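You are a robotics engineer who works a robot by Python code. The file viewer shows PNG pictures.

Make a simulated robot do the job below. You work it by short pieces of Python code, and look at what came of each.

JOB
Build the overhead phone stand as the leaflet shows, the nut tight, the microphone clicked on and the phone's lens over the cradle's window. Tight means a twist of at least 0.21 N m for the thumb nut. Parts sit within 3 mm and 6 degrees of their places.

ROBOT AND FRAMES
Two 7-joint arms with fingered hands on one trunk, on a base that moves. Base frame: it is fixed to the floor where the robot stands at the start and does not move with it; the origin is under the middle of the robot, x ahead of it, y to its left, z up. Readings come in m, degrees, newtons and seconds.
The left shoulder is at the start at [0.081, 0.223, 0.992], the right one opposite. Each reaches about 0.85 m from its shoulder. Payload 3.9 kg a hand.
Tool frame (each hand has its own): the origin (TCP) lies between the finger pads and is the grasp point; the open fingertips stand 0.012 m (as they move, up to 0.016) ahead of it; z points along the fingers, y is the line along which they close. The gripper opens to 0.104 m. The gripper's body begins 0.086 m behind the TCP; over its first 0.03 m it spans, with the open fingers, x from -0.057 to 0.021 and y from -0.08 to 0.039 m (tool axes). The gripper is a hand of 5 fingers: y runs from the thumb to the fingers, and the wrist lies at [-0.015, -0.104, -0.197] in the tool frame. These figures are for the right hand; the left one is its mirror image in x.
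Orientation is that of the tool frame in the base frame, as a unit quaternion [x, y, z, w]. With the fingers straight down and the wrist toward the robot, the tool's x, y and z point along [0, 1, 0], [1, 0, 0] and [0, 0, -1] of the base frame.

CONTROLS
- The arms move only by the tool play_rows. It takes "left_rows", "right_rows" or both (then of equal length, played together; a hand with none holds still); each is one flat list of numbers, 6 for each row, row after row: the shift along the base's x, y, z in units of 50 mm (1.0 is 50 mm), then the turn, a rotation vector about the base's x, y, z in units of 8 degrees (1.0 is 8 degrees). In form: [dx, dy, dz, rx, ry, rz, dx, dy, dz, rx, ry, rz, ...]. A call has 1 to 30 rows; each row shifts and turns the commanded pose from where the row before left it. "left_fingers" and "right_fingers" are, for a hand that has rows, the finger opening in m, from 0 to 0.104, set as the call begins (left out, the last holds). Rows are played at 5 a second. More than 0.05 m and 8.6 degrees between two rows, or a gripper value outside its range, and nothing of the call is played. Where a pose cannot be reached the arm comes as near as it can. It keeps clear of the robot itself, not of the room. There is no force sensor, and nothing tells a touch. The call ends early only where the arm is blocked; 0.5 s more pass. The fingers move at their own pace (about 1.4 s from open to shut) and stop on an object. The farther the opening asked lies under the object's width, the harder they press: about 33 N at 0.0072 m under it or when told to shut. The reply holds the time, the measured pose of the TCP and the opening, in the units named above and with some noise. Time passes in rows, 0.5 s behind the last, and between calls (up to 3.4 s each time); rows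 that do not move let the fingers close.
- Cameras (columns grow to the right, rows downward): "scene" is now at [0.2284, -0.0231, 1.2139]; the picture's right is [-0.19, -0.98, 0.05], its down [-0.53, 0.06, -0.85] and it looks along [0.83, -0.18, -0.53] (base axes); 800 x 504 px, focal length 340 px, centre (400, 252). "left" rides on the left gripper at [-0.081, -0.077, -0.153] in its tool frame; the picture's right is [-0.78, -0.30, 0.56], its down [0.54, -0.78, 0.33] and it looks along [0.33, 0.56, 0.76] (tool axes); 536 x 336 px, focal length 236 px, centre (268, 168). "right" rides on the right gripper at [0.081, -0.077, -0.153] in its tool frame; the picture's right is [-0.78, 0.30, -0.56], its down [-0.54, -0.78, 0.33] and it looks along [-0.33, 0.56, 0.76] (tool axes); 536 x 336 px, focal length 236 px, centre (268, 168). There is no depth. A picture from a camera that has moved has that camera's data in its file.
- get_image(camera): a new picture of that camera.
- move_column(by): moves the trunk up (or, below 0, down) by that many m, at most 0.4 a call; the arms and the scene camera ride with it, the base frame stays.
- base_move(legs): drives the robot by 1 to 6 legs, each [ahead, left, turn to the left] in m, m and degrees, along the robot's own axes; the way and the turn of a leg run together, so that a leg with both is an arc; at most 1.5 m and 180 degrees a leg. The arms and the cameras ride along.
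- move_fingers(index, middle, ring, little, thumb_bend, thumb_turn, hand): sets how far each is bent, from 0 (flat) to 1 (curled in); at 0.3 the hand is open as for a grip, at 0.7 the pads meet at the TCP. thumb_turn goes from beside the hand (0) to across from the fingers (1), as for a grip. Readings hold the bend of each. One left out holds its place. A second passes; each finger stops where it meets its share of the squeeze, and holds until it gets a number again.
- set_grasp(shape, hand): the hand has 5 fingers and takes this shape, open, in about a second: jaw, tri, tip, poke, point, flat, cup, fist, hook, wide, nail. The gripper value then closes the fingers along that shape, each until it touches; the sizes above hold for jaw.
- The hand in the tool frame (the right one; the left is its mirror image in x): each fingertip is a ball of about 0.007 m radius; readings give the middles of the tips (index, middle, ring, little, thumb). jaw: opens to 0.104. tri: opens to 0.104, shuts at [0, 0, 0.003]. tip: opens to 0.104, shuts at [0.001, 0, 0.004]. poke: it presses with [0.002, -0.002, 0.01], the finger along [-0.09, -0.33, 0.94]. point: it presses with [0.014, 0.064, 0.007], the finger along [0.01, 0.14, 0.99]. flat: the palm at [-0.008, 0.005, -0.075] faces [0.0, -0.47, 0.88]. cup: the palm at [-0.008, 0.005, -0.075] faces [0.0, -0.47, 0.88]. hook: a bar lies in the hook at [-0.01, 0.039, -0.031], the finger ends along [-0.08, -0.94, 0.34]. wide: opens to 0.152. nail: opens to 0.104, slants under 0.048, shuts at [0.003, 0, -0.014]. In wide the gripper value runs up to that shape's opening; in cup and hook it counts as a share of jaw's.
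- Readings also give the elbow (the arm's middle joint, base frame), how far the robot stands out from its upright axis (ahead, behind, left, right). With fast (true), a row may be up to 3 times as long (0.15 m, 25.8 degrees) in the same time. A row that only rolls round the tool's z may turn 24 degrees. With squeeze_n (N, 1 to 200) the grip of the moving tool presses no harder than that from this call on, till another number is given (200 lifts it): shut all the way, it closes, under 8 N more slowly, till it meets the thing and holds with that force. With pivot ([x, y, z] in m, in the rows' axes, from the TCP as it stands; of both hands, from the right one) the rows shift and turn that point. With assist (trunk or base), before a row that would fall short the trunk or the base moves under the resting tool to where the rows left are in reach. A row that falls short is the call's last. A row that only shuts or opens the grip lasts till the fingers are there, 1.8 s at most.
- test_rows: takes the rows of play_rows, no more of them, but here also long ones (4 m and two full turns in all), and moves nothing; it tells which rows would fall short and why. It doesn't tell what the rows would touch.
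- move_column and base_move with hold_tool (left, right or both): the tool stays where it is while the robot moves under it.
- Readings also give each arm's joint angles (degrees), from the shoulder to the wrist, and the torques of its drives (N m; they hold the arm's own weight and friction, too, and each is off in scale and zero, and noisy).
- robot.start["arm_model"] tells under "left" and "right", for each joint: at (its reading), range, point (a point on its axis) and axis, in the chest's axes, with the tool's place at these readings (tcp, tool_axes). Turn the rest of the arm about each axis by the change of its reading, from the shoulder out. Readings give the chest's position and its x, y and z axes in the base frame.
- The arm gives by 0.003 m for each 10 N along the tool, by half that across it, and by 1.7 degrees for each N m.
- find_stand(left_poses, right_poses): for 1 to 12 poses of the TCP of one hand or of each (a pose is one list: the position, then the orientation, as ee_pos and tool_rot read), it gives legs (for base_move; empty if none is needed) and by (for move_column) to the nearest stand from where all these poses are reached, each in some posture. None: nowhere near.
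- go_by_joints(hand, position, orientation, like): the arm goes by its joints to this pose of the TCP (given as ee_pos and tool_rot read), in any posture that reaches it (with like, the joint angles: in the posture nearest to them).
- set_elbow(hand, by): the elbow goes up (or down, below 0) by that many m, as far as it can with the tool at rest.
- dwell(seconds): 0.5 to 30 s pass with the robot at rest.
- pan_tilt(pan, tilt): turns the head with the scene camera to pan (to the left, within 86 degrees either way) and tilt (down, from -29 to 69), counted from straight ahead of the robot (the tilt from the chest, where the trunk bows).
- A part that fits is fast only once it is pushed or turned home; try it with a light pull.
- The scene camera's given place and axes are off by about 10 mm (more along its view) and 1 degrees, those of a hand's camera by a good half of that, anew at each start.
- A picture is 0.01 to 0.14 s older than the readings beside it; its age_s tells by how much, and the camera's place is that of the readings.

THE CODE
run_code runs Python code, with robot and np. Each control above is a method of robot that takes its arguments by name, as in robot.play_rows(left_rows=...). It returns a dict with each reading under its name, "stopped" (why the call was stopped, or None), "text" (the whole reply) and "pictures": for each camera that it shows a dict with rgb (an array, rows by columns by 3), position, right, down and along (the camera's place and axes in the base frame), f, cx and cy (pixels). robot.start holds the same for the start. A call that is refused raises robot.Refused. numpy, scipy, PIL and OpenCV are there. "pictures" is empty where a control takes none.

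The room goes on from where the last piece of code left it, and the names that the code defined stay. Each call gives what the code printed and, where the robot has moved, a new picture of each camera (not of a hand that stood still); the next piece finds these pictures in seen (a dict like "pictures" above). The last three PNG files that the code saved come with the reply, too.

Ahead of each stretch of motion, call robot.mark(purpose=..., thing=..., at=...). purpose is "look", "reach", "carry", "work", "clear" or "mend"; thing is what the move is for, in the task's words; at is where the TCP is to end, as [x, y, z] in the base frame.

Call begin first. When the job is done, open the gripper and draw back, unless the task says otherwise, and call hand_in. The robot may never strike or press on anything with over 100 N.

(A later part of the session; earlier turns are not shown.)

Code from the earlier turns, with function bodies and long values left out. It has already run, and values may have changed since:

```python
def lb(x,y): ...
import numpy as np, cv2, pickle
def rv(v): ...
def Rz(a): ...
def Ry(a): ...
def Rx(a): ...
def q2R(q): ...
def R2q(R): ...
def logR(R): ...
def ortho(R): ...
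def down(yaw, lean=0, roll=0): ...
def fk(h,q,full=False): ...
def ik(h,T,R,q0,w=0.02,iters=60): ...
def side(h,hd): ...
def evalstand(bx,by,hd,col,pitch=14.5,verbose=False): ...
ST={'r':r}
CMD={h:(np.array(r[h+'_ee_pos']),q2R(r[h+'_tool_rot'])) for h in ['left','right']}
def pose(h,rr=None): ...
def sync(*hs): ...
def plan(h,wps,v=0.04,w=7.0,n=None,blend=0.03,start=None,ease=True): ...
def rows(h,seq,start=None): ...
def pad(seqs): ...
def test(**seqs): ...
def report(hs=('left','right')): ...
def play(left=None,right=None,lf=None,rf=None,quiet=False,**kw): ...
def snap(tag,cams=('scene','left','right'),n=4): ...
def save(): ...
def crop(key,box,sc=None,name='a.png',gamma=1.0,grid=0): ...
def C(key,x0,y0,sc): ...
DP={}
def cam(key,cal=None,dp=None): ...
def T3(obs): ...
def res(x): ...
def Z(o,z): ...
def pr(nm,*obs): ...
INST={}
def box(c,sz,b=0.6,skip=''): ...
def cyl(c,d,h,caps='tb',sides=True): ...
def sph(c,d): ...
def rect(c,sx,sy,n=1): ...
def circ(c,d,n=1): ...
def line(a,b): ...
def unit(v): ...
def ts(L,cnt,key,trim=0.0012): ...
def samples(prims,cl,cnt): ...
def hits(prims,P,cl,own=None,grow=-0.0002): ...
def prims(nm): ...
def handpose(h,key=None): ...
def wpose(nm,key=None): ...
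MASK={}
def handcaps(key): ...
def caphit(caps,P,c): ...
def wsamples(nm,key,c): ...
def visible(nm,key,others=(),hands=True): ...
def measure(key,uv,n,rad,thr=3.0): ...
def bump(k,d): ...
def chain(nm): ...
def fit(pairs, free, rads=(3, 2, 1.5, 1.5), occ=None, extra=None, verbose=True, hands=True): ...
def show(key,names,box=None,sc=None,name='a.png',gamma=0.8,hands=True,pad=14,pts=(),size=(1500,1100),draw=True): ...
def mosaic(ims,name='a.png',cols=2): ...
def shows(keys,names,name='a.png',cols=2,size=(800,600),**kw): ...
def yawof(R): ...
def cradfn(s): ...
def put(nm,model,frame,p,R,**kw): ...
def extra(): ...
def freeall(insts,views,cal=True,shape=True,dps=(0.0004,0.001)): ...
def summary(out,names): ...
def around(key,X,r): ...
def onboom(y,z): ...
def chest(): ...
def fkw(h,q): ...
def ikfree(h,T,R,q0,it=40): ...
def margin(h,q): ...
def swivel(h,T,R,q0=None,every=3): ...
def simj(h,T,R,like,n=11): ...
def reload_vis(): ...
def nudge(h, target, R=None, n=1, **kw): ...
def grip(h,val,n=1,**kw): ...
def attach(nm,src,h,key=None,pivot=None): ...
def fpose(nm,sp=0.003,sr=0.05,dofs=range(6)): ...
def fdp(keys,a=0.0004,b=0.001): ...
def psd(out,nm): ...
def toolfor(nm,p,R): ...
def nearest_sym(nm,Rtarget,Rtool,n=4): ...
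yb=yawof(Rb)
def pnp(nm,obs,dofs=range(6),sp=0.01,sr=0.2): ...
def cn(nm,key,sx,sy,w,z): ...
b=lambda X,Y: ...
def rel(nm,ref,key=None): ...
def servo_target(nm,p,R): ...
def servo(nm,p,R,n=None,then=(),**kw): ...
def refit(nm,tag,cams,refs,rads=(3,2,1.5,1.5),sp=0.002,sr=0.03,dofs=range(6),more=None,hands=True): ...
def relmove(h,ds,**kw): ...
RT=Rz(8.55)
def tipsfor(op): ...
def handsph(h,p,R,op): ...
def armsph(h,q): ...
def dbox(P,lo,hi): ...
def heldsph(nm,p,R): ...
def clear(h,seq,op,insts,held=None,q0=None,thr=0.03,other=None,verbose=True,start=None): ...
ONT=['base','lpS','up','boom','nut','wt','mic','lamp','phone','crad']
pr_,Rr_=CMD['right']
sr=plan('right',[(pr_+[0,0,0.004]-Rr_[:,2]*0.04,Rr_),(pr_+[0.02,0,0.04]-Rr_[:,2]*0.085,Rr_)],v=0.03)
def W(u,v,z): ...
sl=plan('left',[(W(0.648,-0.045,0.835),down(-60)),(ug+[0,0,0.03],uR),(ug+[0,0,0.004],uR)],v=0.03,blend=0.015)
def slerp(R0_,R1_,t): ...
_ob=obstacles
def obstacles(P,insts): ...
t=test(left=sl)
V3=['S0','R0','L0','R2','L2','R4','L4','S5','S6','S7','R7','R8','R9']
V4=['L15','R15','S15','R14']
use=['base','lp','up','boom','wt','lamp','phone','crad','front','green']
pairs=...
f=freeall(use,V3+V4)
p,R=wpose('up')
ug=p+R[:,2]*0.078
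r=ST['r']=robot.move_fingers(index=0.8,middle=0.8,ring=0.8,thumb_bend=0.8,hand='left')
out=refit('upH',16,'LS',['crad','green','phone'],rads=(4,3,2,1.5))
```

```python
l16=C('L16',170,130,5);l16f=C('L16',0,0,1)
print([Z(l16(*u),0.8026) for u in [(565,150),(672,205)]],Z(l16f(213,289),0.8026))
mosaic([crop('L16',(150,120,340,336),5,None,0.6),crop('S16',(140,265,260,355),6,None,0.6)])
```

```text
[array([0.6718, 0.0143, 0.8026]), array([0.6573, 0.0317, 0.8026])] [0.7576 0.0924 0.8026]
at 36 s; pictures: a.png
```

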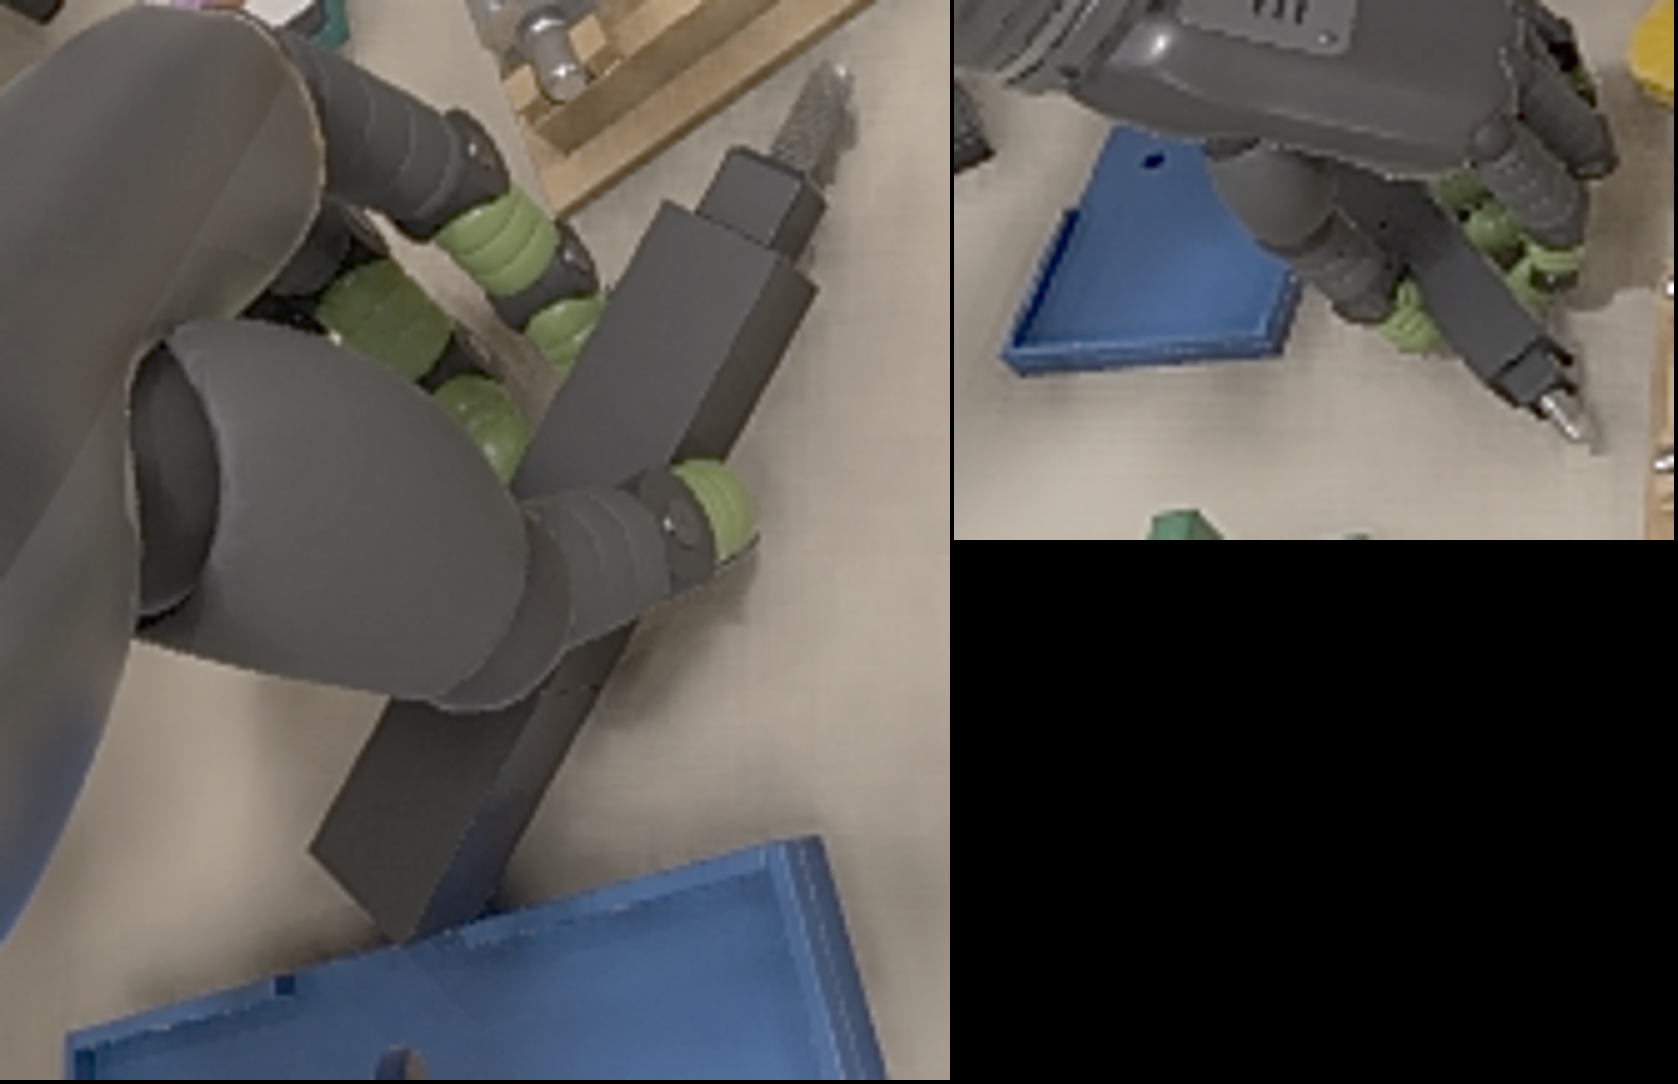

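```python
ax=np.array([0.7576-0.6718,0.0924-0.0143,0]);ax/=np.linalg.norm(ax);hd=np.degrees(np.arctan2(ax[1],ax[0]))
c=np.array([(0.6718+0.6573)/2,(0.0143+0.0317)/2,0])+ax*0.115
put('up2','up','table',c,Rz(hd)@Ry(-90),half='w',pivot=np.array([0,0,0.08]))
put('crad2','crad','table',INST['crad']['p'],INST['crad']['R'])
a=C('L16',150,120,5);b=lambda X,Y:('S16',140+(X-954)/6,265+Y/6)
pnp('crad2',[([-75,-38.5,12],a(780,840)),([75,-38.5,12],a(66,1035)),([-75,38.5,12],b(1003,355)),([-75,-38.5,0],b(1282,353))],dofs=(0,1,5))
f=fpose('up2',dofs=(0,1,5));f.update(fpose('crad2',dofs=(0,1,5)));f.update(fdp(['L16','S16']))
out=fit([(n,k) for n in('up2','crad2','green','phone') for k in('L16','S16')],f);print(wpose('up2')[0],wpose('crad2')[0],yawof(INST['crad2']['R']))
p,R=wpose('up2');hd=np.degrees(np.arctan2(-R[1,2],-R[0,2]));ug=p+R[:,2]*0.080;ug[2]=0.7945;uR=down(hd-90);print(hd,ug)
ONT=['base','lpS','up2','boom','nut','wt','mic','lamp','phone','crad2']
pm,Rm=pose('left');pc,Rc=CMD['left'];sl=[CMD['left']]*2+plan('left',[(ug+(pc-pm)*0.5,uR)])
q=clear('left',sl,0.046,ONT,thr=0.015)
show('L16',['up2','crad2'],(150,120,340,336),5,'a.png',0.6)
```

```text
pnp [-1.6  6.2  0. ] [ 0.   0.  -2.6] res [-0.8, -0.1, -0.1, -0.1, -1.3, 0.7, -0.4, 0.9]
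up2@L16:87/0.42 up2@S16:49/0.43 crad2@L16:76/0.17 crad2@S16:99/0.50 green@L16:43/0.25 green@S16:139/0.15 phone@L16:142/0.28 phone@S16:195/0.26
[0.7511 0.0986 0.7916] [0.7568 0.1466 0.7807] 1.5105886902181183
41.858328271988405 [0.6915 0.0452 0.7945]
left 9 rows; joint margin (np.float64(41.0), np.int64(4), 8) end q [ 73.  73. -88. 103.  90. -37. -18.] elb [0.39 0.29 1.08] 
   {'tray/fing': '2@3', 'table/ttip': '3@0', 'table/tip': '3@0', 'knob/tip': '3@0', 'up2/ttip': '4@0', 'tray/tip': '5@3', 'up2/tip': '6@0', 'knob/fing': '11@0', 'up2/fing': '11@0'}
at 36 s; pictures: a.png
```

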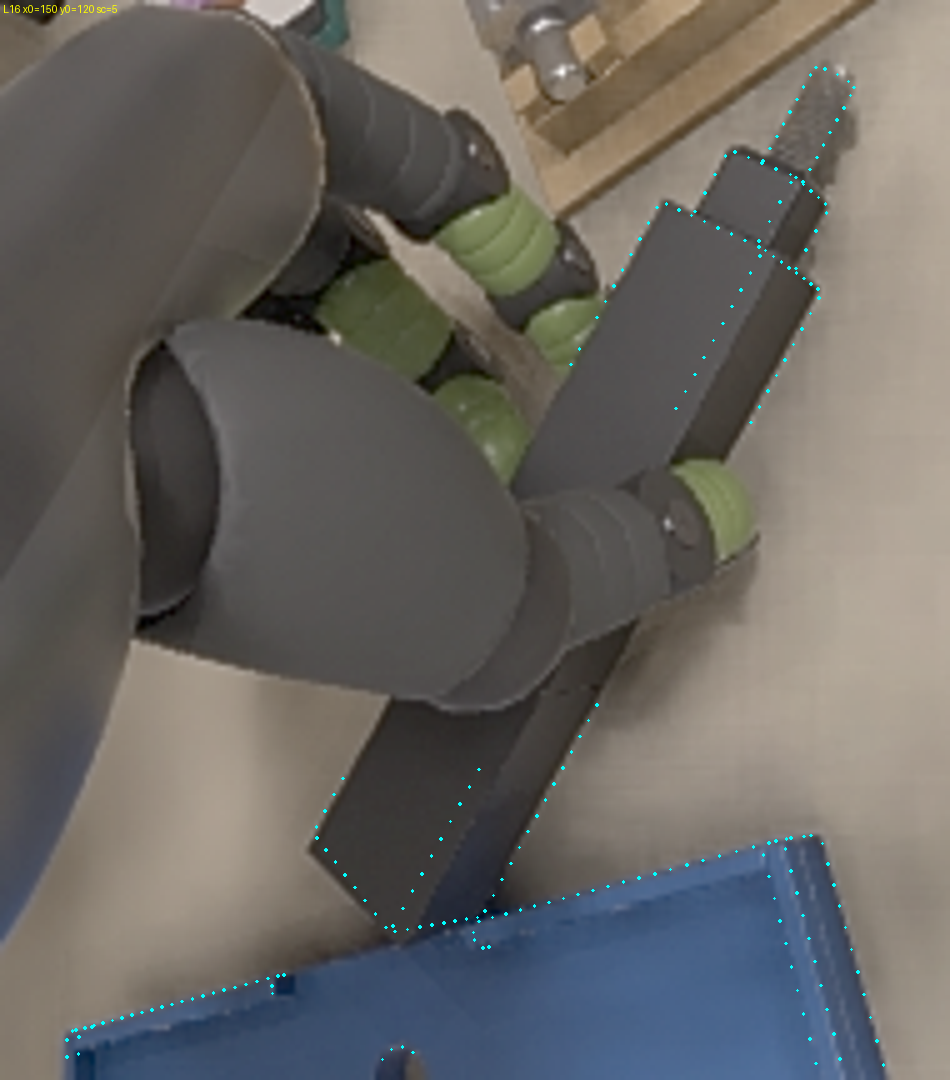

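```python
robot.mark(purpose="mend", thing="upper post", at=[float(x) for x in ug])
r=play(left=sl,lf=0.042);print(r['left_fingertips'])
snap(17,('left','scene'));MASK['L17']=MASK['L15']
f=fpose('up2',dofs=(0,1,5));f.update(fpose('crad2',dofs=(0,1,5)));f.update(fdp(['L17','S17']))
out=fit([(n,k) for n in('up2','crad2','green','phone') for k in('L17','S17')],f,rads=(5,3,2,1.5));print(wpose('up2')[0],wpose('crad2')[0],yawof(INST['crad2']['R']))
p,R=wpose('up2');pm,Rm=pose('left');print('post in tool',Rm.T@(p+R[:,2]*0.08-pm)*1e3,Rm.T@R[:,2])
show('L17',['up2','crad2'],(130,110,360,336),5,'a.png',0.6)
```

```text
t 38.7 stopped None chest [0.1978, -0.2252, 1.1269]
left [0.6927 0.0453 0.7952] err mm [ 0.8 -0.9  1.1] deg [-0.15  0.07  0.09] open 0.0415 bend [0.54, 0.54, 0.55, 0.54, 0.55, 1.0] 
   q [73.7, 72.8, -88.9, 102.8, 91.2, -37.0, -18.4] elb [0.3924, 0.2866, 1.0833] tq [11.31, 5.37, 6.32, 2.47, 0.14, 0.83, 0.1]
[[-0.0061, 0.028, 0.0043], [0.0106, 0.028, 0.0032], [0.0272, 0.0283, 0.0001], [0.0425, 0.0308, -0.0115], [-0.0013, -0.0289, 0.0037]]
up2@L17:69/0.20 up2@S17:57/0.29 crad2@L17:59/0.22 crad2@S17:27/0.23 green@L17:42/0.29 green@S17:139/0.16 phone@L17:243/0.25 phone@S17:195/0.25
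[0.7518 0.0978 0.7916] [0.7577 0.1464 0.7807] 1.5638951375438215
post in tool [-0.899  -1.5411  3.6125] [-0.9997 -0.025   0.0026]
at 39 s; pictures: scene, left, a.png
```

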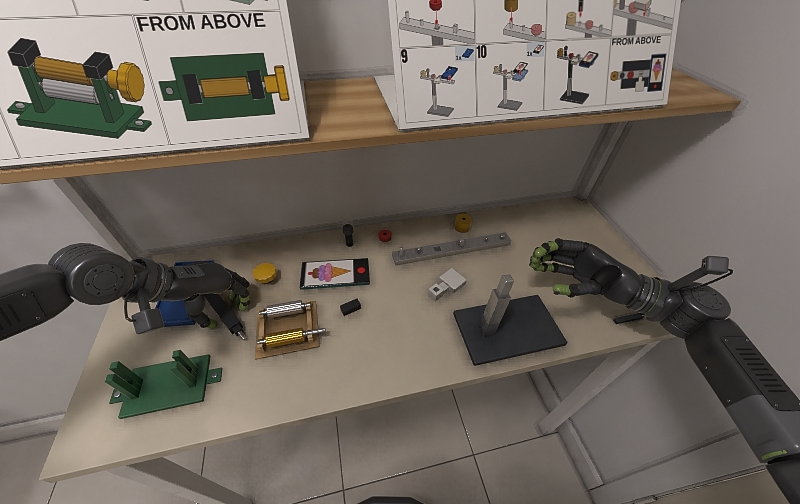

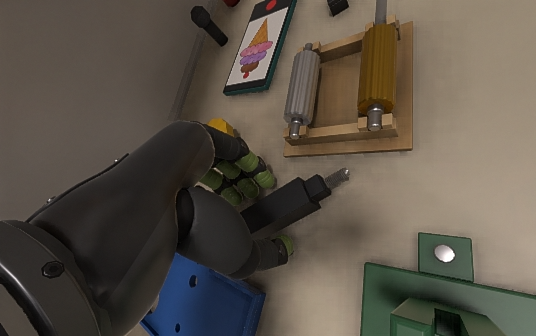

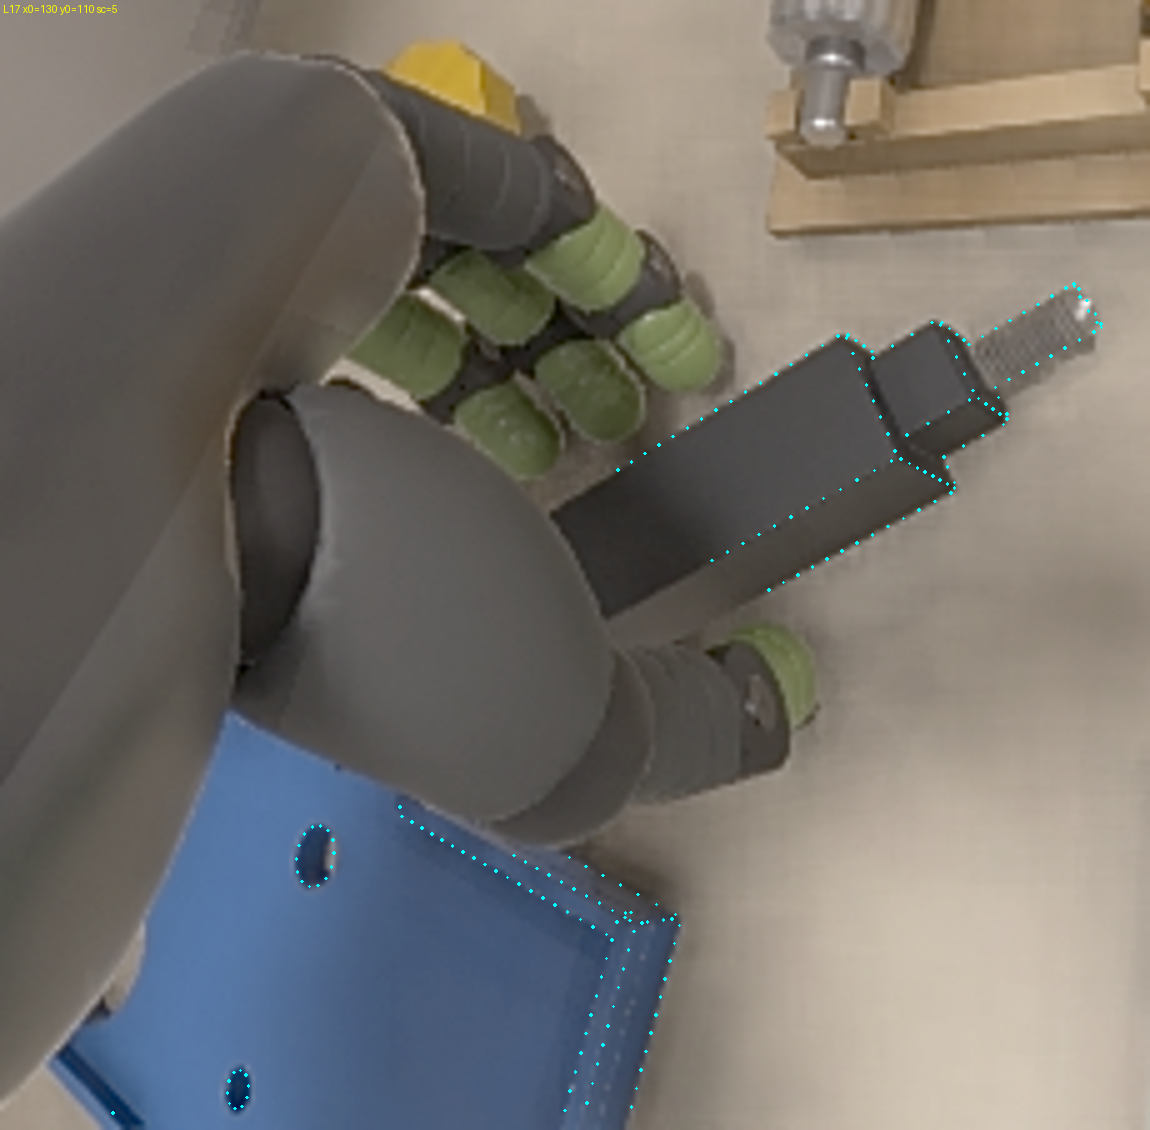

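```python
robot.mark(purpose="reach", thing="upper post", at=[float(x) for x in ug])
r=grip('left',0.0);print(r['left_fingertips'])
snap(18,('left','scene'));attach('upH','up2','left','L18')
MASK['L18']=[[(0,150),(190,120),(235,135),(268,185),(240,205),(247,228),(283,222),(285,250),(232,278),(175,255),(150,336),(0,336)]]
out=refit('upH',18,'LS',['green','phone'],rads=(4,3,2,1.5));print(INST['upH']['p'],INST['upH']['R'])
mosaic([show('L18',['upH'],(170,130,370,290),5,None),show('S18',['upH'],(195,265,260,355),9,None)])
p,R=wpose('lpS');pb,Rb=wpose('base');top=p+R[:,2]*0.155;print(top)
Ru=nearest_sym('upH',Rb,side('left',yb-90));T2=toolfor('upH',top+[0,0,0.016],Ru);print(T2)
u0,uR=CMD['left']
so=plan('left',[(u0+[0,0,0.038],uR),(W(0.655,-0.075,0.875),slerp(uR,T2[1],0.2)),(W(0.595,-0.25,0.975),slerp(uR,T2[1],0.65)),(T2[0]+W(0,0.04,0.022),slerp(uR,T2[1],0.97)),T2],v=0.035,blend=0.02)
ONT.remove('up2');q2=clear('left',so,0.022,ONT,held='upH');t=test(left=so)
```

```text
t 40.4 stopped None chest [0.1978, -0.2252, 1.1269]
left [0.6927 0.0455 0.795 ] err mm [ 0.8 -0.7  0.9] deg [-0.11 -0.04 -0.02] open 0.0145 bend [0.63, 0.65, 0.66, 0.67, 0.63, 1.0] 
   q [73.7, 72.8, -88.9, 102.8, 91.2, -37.1, -18.6] elb [0.3924, 0.2866, 1.0833] tq [10.75, 4.83, 6.43, 2.34, 0.22, 0.78, 0.11]
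[[-0.0071, 0.0157, 0.0036], [0.0112, 0.0151, 0.003], [0.0273, 0.0134, 0.0012], [0.0431, 0.0131, -0.0119], [-0.003, -0.0148, 0.0022]]
upH@L18:25/0.88 green@L18:41/0.15 phone@L18:243/0.21 upH@S18:41/0.51 green@S18:139/0.16 phone@S18:195/0.24
upH d [-0.98  4.81  0.56  0.25  1.2  -0.73] sd [0.37 0.48 0.92 1.22 1.19 0.63]
[0.078  0.0043 0.0023] [[-0.0217  0.011  -0.9997]
 [ 0.0062 -0.9999 -0.0112]
 [-0.9997 -0.0064  0.0216]]
[ 0.6265 -0.432   0.9484]
(array([ 0.6225, -0.4286,  1.0424]), array([[-0.0077,  0.9878,  0.1552],
       [-0.0231,  0.155 , -0.9876],
       [-0.9997, -0.0112,  0.0216]]))
left 21 rows; joint margin (np.float64(9.0), np.int64(4), 14) end q [ 38.   6. -57. 119. -14. -51. 131.] elb [ 0.44 -0.    0.85] 
   {'tray/held': '6@0', 'crad2/held': '11@0', 'table/held': '16@0', 'lpS/held': '17@20', 'tray/fing': '17@0', 'tray/tip': '19@0', 'table/ttip': '20@0', 'table/tip': '20@0', 'table/upper': '24@20', 'green/upper': '24@17', 'shelf/wrist': '30@1'}
21 rows: every row is in reach
left fingertips at the last pose, as now bent (base frame): [[0.64, -0.431, 1.05], [0.639, -0.43, 1.032], [0.636, -0.428, 1.016], [0.634, -0.417, 1.0], [0.609, -0.434, 1.046]]
at 40 s; pictures: scene, left, a.png
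```

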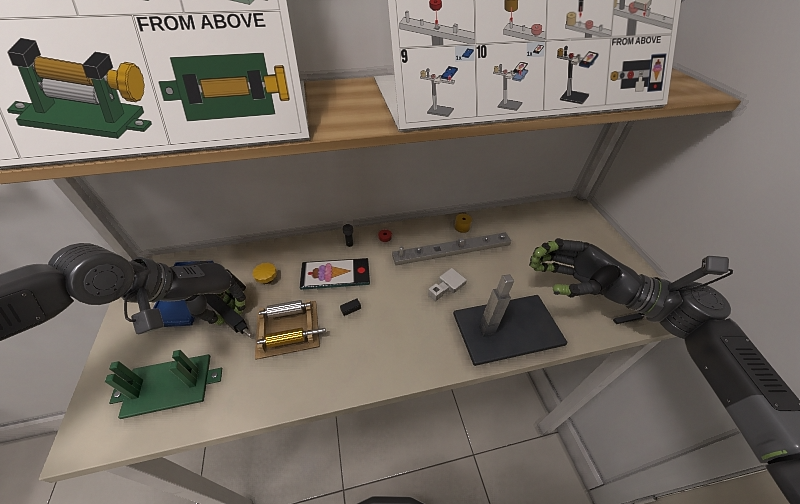

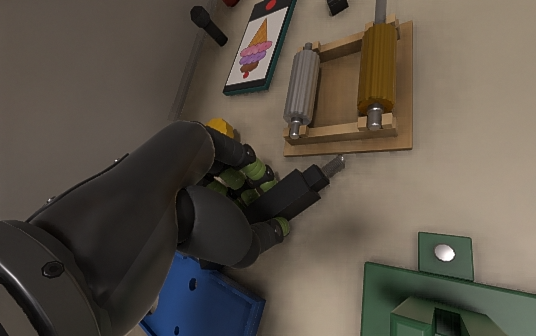

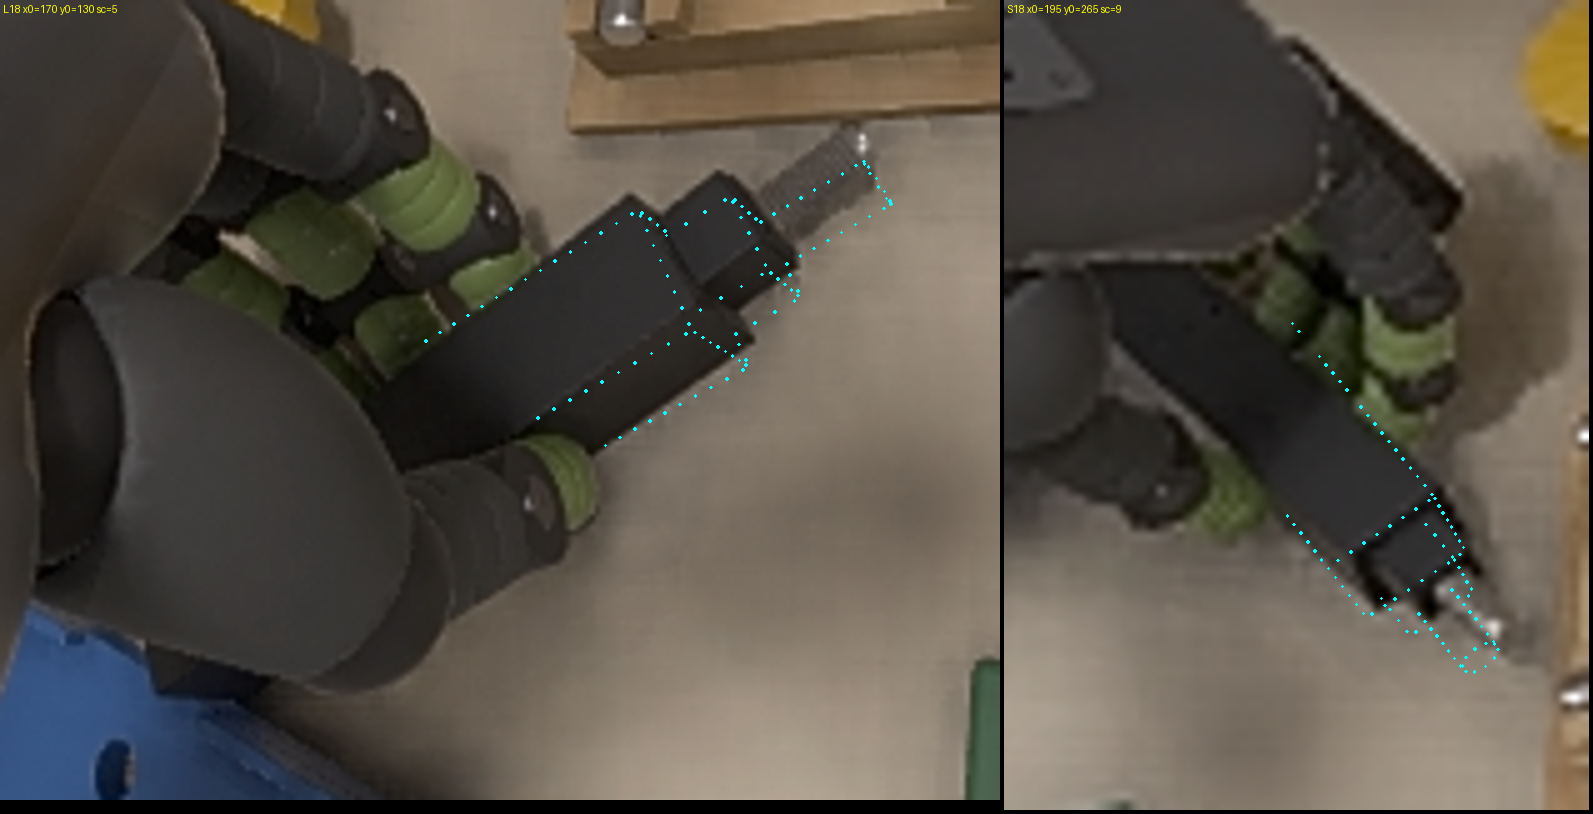

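```python
a=C('L18',170,130,5);b=lambda X,Y:('S18',195+(X-1004)/9,265+Y/9)
def corner(nm,key,dirs,w,z):
    # corner of the square section that lies farthest along the given tool direction
    v=INST[nm]['R'].T@np.array(dirs,float);return [np.sign(v[0])*w/2,np.sign(v[1])*w/2,z]
n='upH'
obs=[(corner(n,0,[0,1,-1],22,115),a(629,194)),(corner(n,0,[0,-1,-1],22,115),a(697,298)),(corner(n,0,[0,-1,1],22,115),a(755,340)),(corner(n,0,[0,1,-1],13,127.5),a(719,170)),(corner(n,0,[0,-1,-1],22,0),a(155,690)),([0,0,146],b(1493,632)),([0,0,146],a(862,143)),(corner(n,0,[0,-1,1],22,115),b(1380,608))]
pnp('upH',obs)
out=refit('upH',18,'LS',['green','phone'],rads=(2,1.5,1.5));print(INST['upH']['p'],INST['upH']['R'])
mosaic([show('L18',['upH'],(170,130,370,290),5,None),show('S18',['upH'],(195,265,260,355),9,None)])
T2=toolfor('upH',top+[0,0,0.016],Ru);print(T2)
swivel('left',T2[0]-[0,0,0.055],T2[1],q2,every=2)
```

```text
pnp [-1.5 -0.7 -0.9] [-0.4 -2.4 -4.8] res [-0.4, -0.9, -0.8, 1.4, 0.2, 0.1, 0.2, 0.2, -0.1, 0.0, 0.9, 0.6, 0.1, -0.3, 0.3, 0.8]
upH@L18:70/0.17 green@L18:41/0.14 phone@L18:244/0.21 upH@S18:58/0.21 green@S18:139/0.16 phone@S18:195/0.25
upH d [-0.47 -0.74 -0.14  0.79  0.7  -0.98] sd [0.21 0.22 0.46 0.87 0.41 0.22]
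[ 0.0755 -0.0052  0.0034] [[ 0.0084 -0.0901 -0.9959]
 [ 0.0134 -0.9958  0.0902]
 [-0.9999 -0.0141 -0.0071]]
(array([ 0.6244, -0.4294,  1.04  ]), array([[ 0.0878,  0.9827,  0.1628],
       [ 0.0217,  0.1615, -0.9866],
       [-0.9959,  0.0902, -0.0071]]))
   [ 60.  17. -88. 114. -33. -56. 171.] m 1.0 j 7 elb [0.53 0.05 0.94]
   [ 54.  17. -82. 114. -33. -52. 164.] m 8.0 j 7 elb [0.51 0.05 0.92]
   [ 48.  15. -75. 114. -32. -49. 157.] m 15.0 j 7 elb [0.48 0.04 0.89]
   [ 42.  14. -70. 114. -31. -45. 149.] m 23.0 j 7 elb [0.46 0.04 0.87]
   [ 36.  11. -64. 114. -28. -42. 141.] m 30.0 j 4 elb [0.44 0.03 0.85]
   [ 31.   9. -59. 114. -26. -39. 133.] m 30.0 j 4 elb [0.41 0.01 0.84]
   [ 26.   6. -54. 114. -22. -37. 124.] m 29.0 j 2 elb [ 0.39 -0.    0.82]
   [ 22.   2. -50. 114. -18. -35. 115.] m 25.0 j 2 elb [ 0.37 -0.02  0.82]
   [ 19.  -1. -47. 114. -14. -34. 106.] m 22.0 j 2 elb [ 0.35 -0.03  0.81]
   [ 15.  -4. -43. 114.  -9. -33.  97.] m 19.0 j 2 elb [ 0.33 -0.05  0.81]
   [ 12.  -8. -40. 114.  -4. -32.  88.] m 15.0 j 2 elb [ 0.31 -0.07  0.81]
   [  9. -11. -37. 114.   1. -32.  78.] m 12.0 j 2 elb [ 0.29 -0.09  0.81]
   [  6. -15. -35. 114.   6. -32.  69.] m 8.0 j 2 elb [ 0.27 -0.1   0.81]
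   [  4. -19. -32. 114.  11. -33.  60.] m 4.0 j 2 elb [ 0.26 -0.12  0.82]
   [  1. -23. -29. 114.  16. -34.  50.] m -0.0 j 2 elb [ 0.24 -0.14  0.83]
at 40 s; pictures: a.png
```

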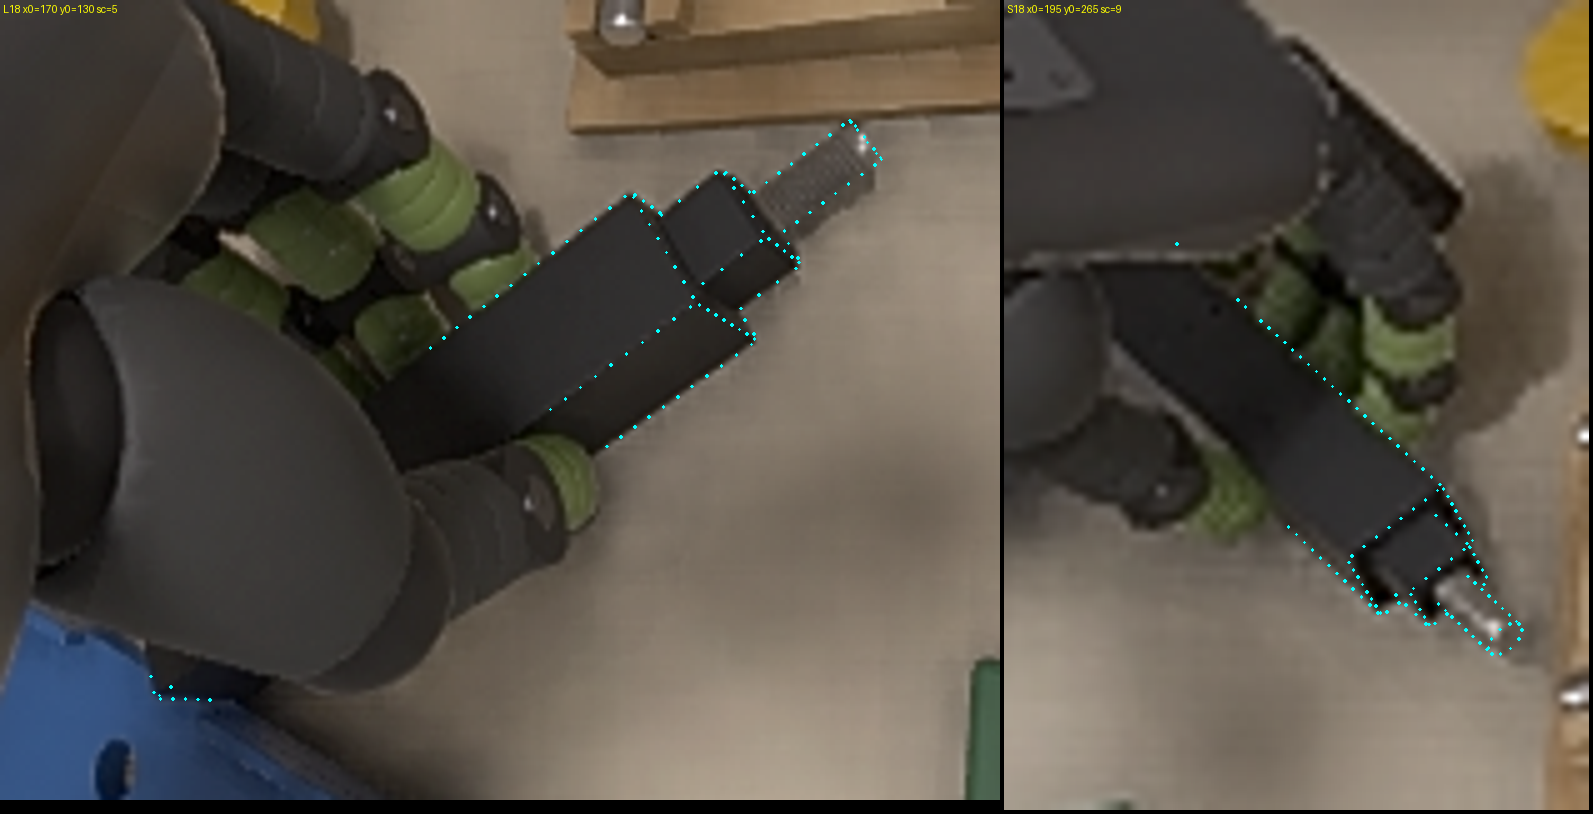

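```python
so=plan('left',[(u0+[0,0,0.042],uR),(W(0.65,-0.075,0.88),slerp(uR,T2[1],0.2)),(W(0.595,-0.25,0.98),slerp(uR,T2[1],0.65)),(T2[0]+W(0,0.04,0.022),slerp(uR,T2[1],0.97)),T2],v=0.035,blend=0.02)
q2=clear('left',so,0.022,ONT,held='upH');t=test(left=so)
assert 'every row' in t['text']
robot.mark(purpose="carry", thing="upper post", at=[float(x) for x in T2[0]-[0,0,0.056]])
r=play(left=so);print(r['left_fingertips'])
snap(19);save();MASK['L19']=MASK['L18'];MASK['R19']=MASK['R15']
mosaic([show('S19',['upH','lpS'],None,None,None,size=(600,900)),show('L19',['upH','lpS'],(130,130,370,336),4,None)],'a.png');show('R19',['upH','lpS'],None,None,'b.png',size=(1300,900))
```

```text
left 21 rows; joint margin (np.float64(9.0), np.int64(4), 13) end q [ 35.   5. -56. 118. -16. -47. 125.] elb [ 0.43 -0.01  0.85] 
   {'tray/held': '1@0', 'crad2/held': '4@0', 'table/held': '17@0', 'lpS/held': '17@20', 'tray/fing': '17@0', 'tray/tip': '19@0', 'table/ttip': '20@0', 'table/tip': '20@0', 'table/upper': '23@19', 'shelf/wrist': '28@1', 'green/upper': '29@16'}
21 rows: every row is in reach
left fingertips at the last pose, as now bent (base frame): [[0.641, -0.432, 1.049], [0.641, -0.431, 1.031], [0.64, -0.428, 1.015], [0.64, -0.415, 0.999], [0.61, -0.435, 1.042]]
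t 45.9 stopped None chest [0.1973, -0.2288, 1.1279]
left [ 0.6257 -0.4303  1.0401] err mm [ 1.3 -0.9  0.1] deg [ 0.15 -0.08  0.01] open 0.0139 bend [0.63, 0.66, 0.7, 0.7, 0.63, 1.0] 
   q [34.0, 5.2, -54.5, 119.2, -15.4, -46.9, 122.7] elb [0.4266, -0.0103, 0.8461] tq [11.55, -3.57, 2.68, 6.86, -0.56, 1.15, 0.05]
[[-0.001, 0.016, 0.004], [0.0116, 0.0134, 0.0032], [0.0275, 0.0081, -0.0016], [0.0429, 0.0111, -0.0132], [-0.0031, -0.0139, 0.0024]]
at 46 s; pictures: scene, left, a.png, b.png
```

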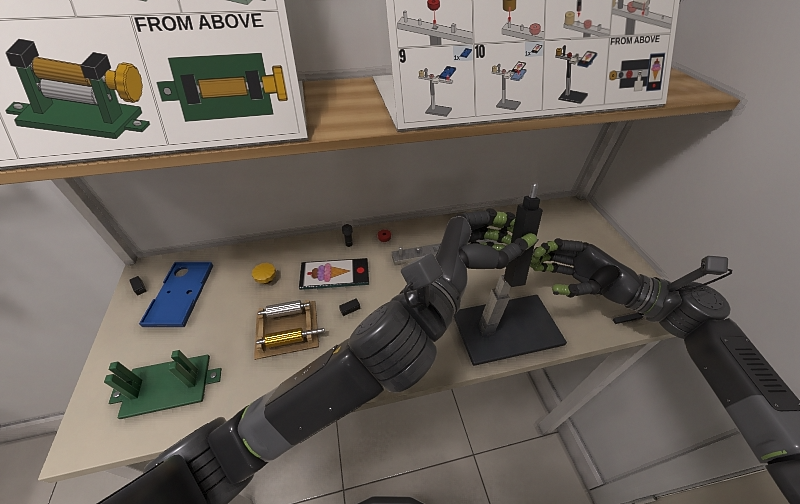

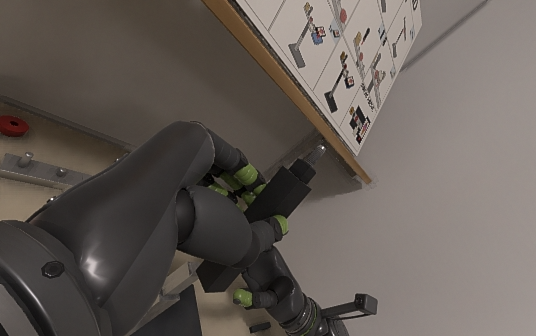

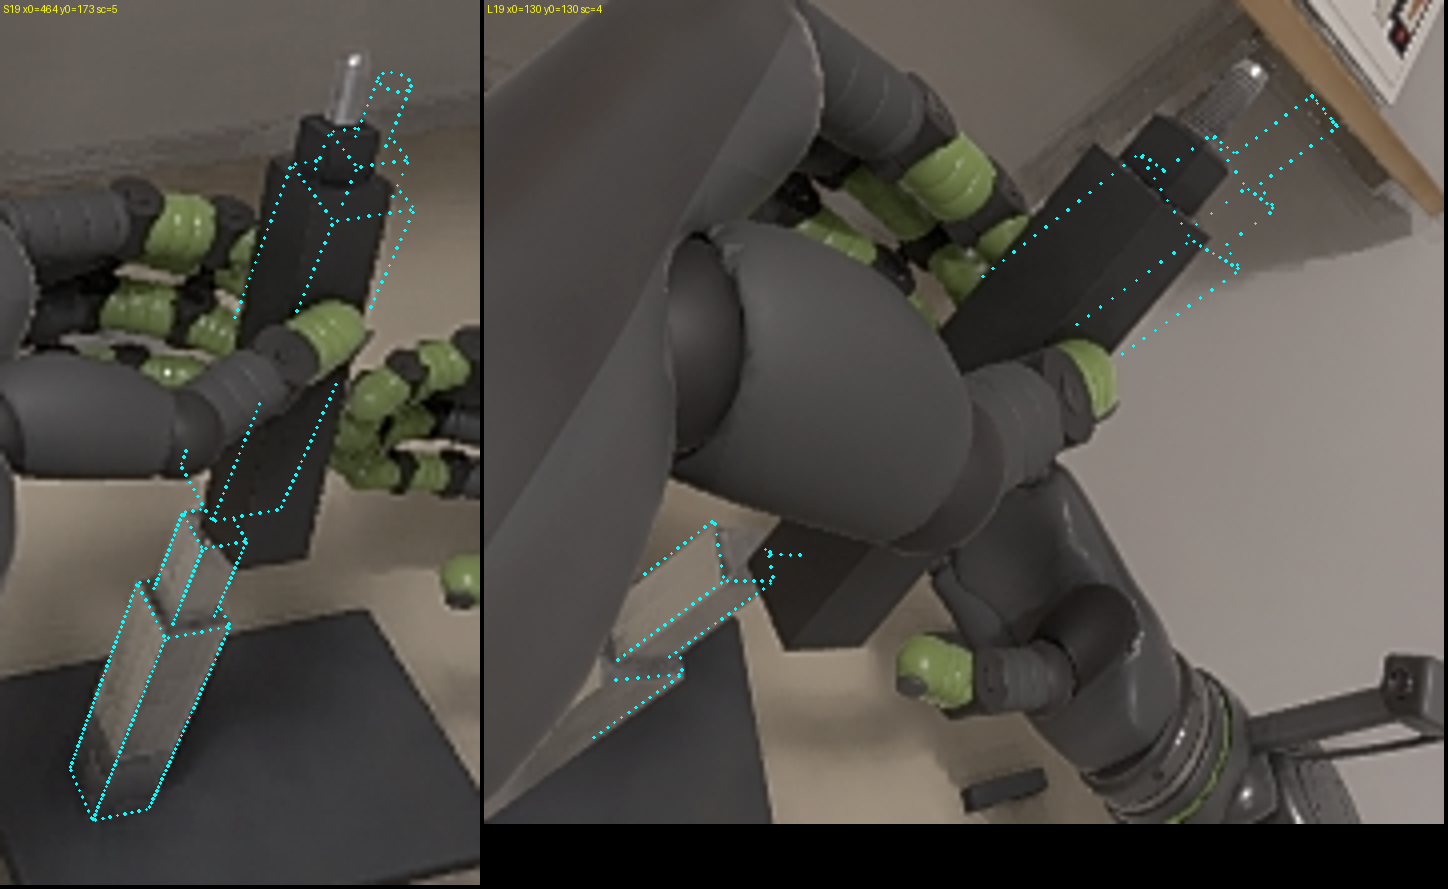

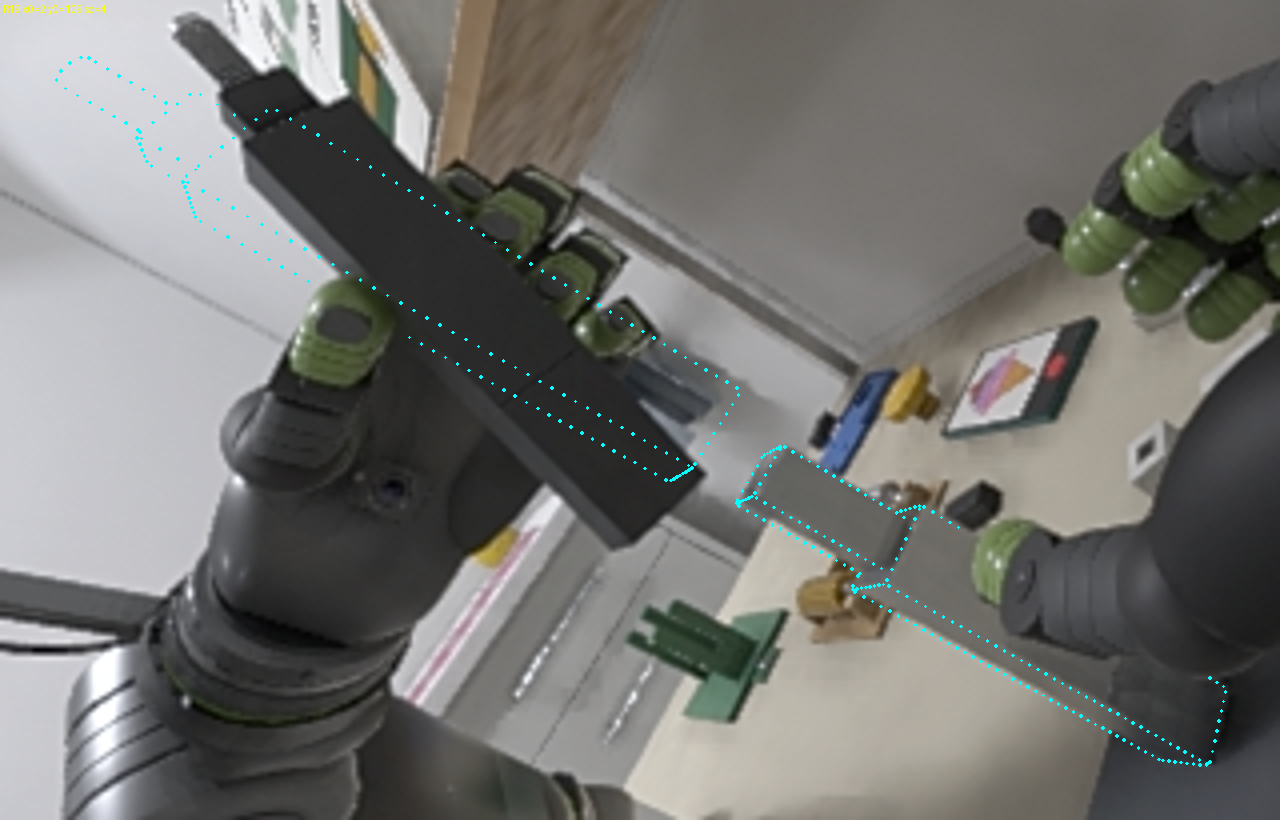

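```python
a=lambda X,Y:('L19',130+(X-484)/4,130+Y/4);b=C('S19',464,173,5)
uvr=np.vstack([visible(nm,'R19',['upH','lpS'])[0][visible(nm,'R19',['upH','lpS'])[2]>0] for nm in['upH','lpS']]);x0,y0=int(uvr[:,0].min()-14),int(uvr[:,1].min()-14);print(x0,y0);c=C('R19',x0,y0,4)
n='upH'
obs=[(corner(n,0,[0,1,-1],22,115),a(1096,144)),(corner(n,0,[0,-1,1],22,115),a(1210,238)),(corner(n,0,[0,1,-1],22,0),a(748,566)),(corner(n,0,[0,-1,-1],22,0),a(785,650)),(corner(n,0,[0,-1,1],22,0),a(863,646)),([0,0,146],a(1255,70)),([0,0,146],b(355,60)),(corner(n,0,[0,-1,1],22,0),b(308,557)),
(corner(n,0,[0,1,1],22,115),c(352,97)),(corner(n,0,[0,-1,1],22,115),c(246,145)),(corner(n,0,[0,1,1],22,0),c(706,472)),(corner(n,0,[0,-1,1],22,0),c(636,540)),([0,0,146],c(183,24))]
pnp('upH',obs)
MASK['L19']=[[(0,150),(190,120),(235,135),(268,182),(243,210),(252,222),(285,212),(290,235),(262,255),(238,272),(175,250),(130,336),(0,336)]]
MASK['R19']=MASK['R15']
out=refit('upH',19,'LSR',['lpS','base'],rads=(2,1.5,1.5),more=fpose('lpS',0.0004,0.008),hands=False);print(INST['upH']['p'],INST['upH']['R']);rel('lpS','base');rel('upH','lpS','S19')
for k in 'LSR':print(DP[k+'19']*1e3)
mosaic([show('S19',['upH','lpS'],None,None,None,size=(600,900),hands=False),show('L19',['upH','lpS'],(130,130,370,336),4,None)],'a.png');show('R19',['upH','lpS'],None,None,'b.png',size=(1300,900),hands=False)
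```

```text
2 109
pnp [ 3.8 -0.1  0.5] [ -3.8   3.3 -15.5] res [-0.4, -0.4, -0.1, -0.2, -1.0, -1.1, 1.1, 0.5, -0.3, -1.0, -0.5, 0.5, 0.7, -0.9, 0.4, 0.6, -0.7, -0.3, -1.3, -0.7, 0.6, 0.4, 0.1, 1.0, 0.3, 0.9]
upH@L19:93/0.15 lpS@L19:76/0.09 base@L19:25/0.16 upH@S19:116/0.19 lpS@S19:67/0.12 base@S19:148/0.14 upH@R19:121/0.20 lpS@R19:101/0.19 base@R19:18/0.15
upH d [-0.49  0.54 -0.44  4.06 -1.41 -0.43] sd [0.22 0.22 0.24 0.43 0.21 0.08]
[ 0.0736 -0.0258  0.0001] [[-0.0289 -0.3583 -0.9332]
 [ 0.0242 -0.9335  0.3577]
 [-0.9993 -0.0123  0.0356]]
lpS in base mm [ 0.26 -0.15 12.92] tilt x,y deg [-0.11  0.09] yaw -0.29
upH in lpS mm [-19.53   2.09 170.86] tilt x,y deg [15.64 -2.36] yaw 90.21
[-0.0587 -0.4369  0.5742  0.994  -0.0933  0.8657]
[-0.0325  0.1276 -0.0129 -0.1564  0.0983 -0.2294]
[-0.6851  0.2644  0.1753 -0.5234 -1.0164  0.4914]
at 46 s; pictures: a.png, b.png
```

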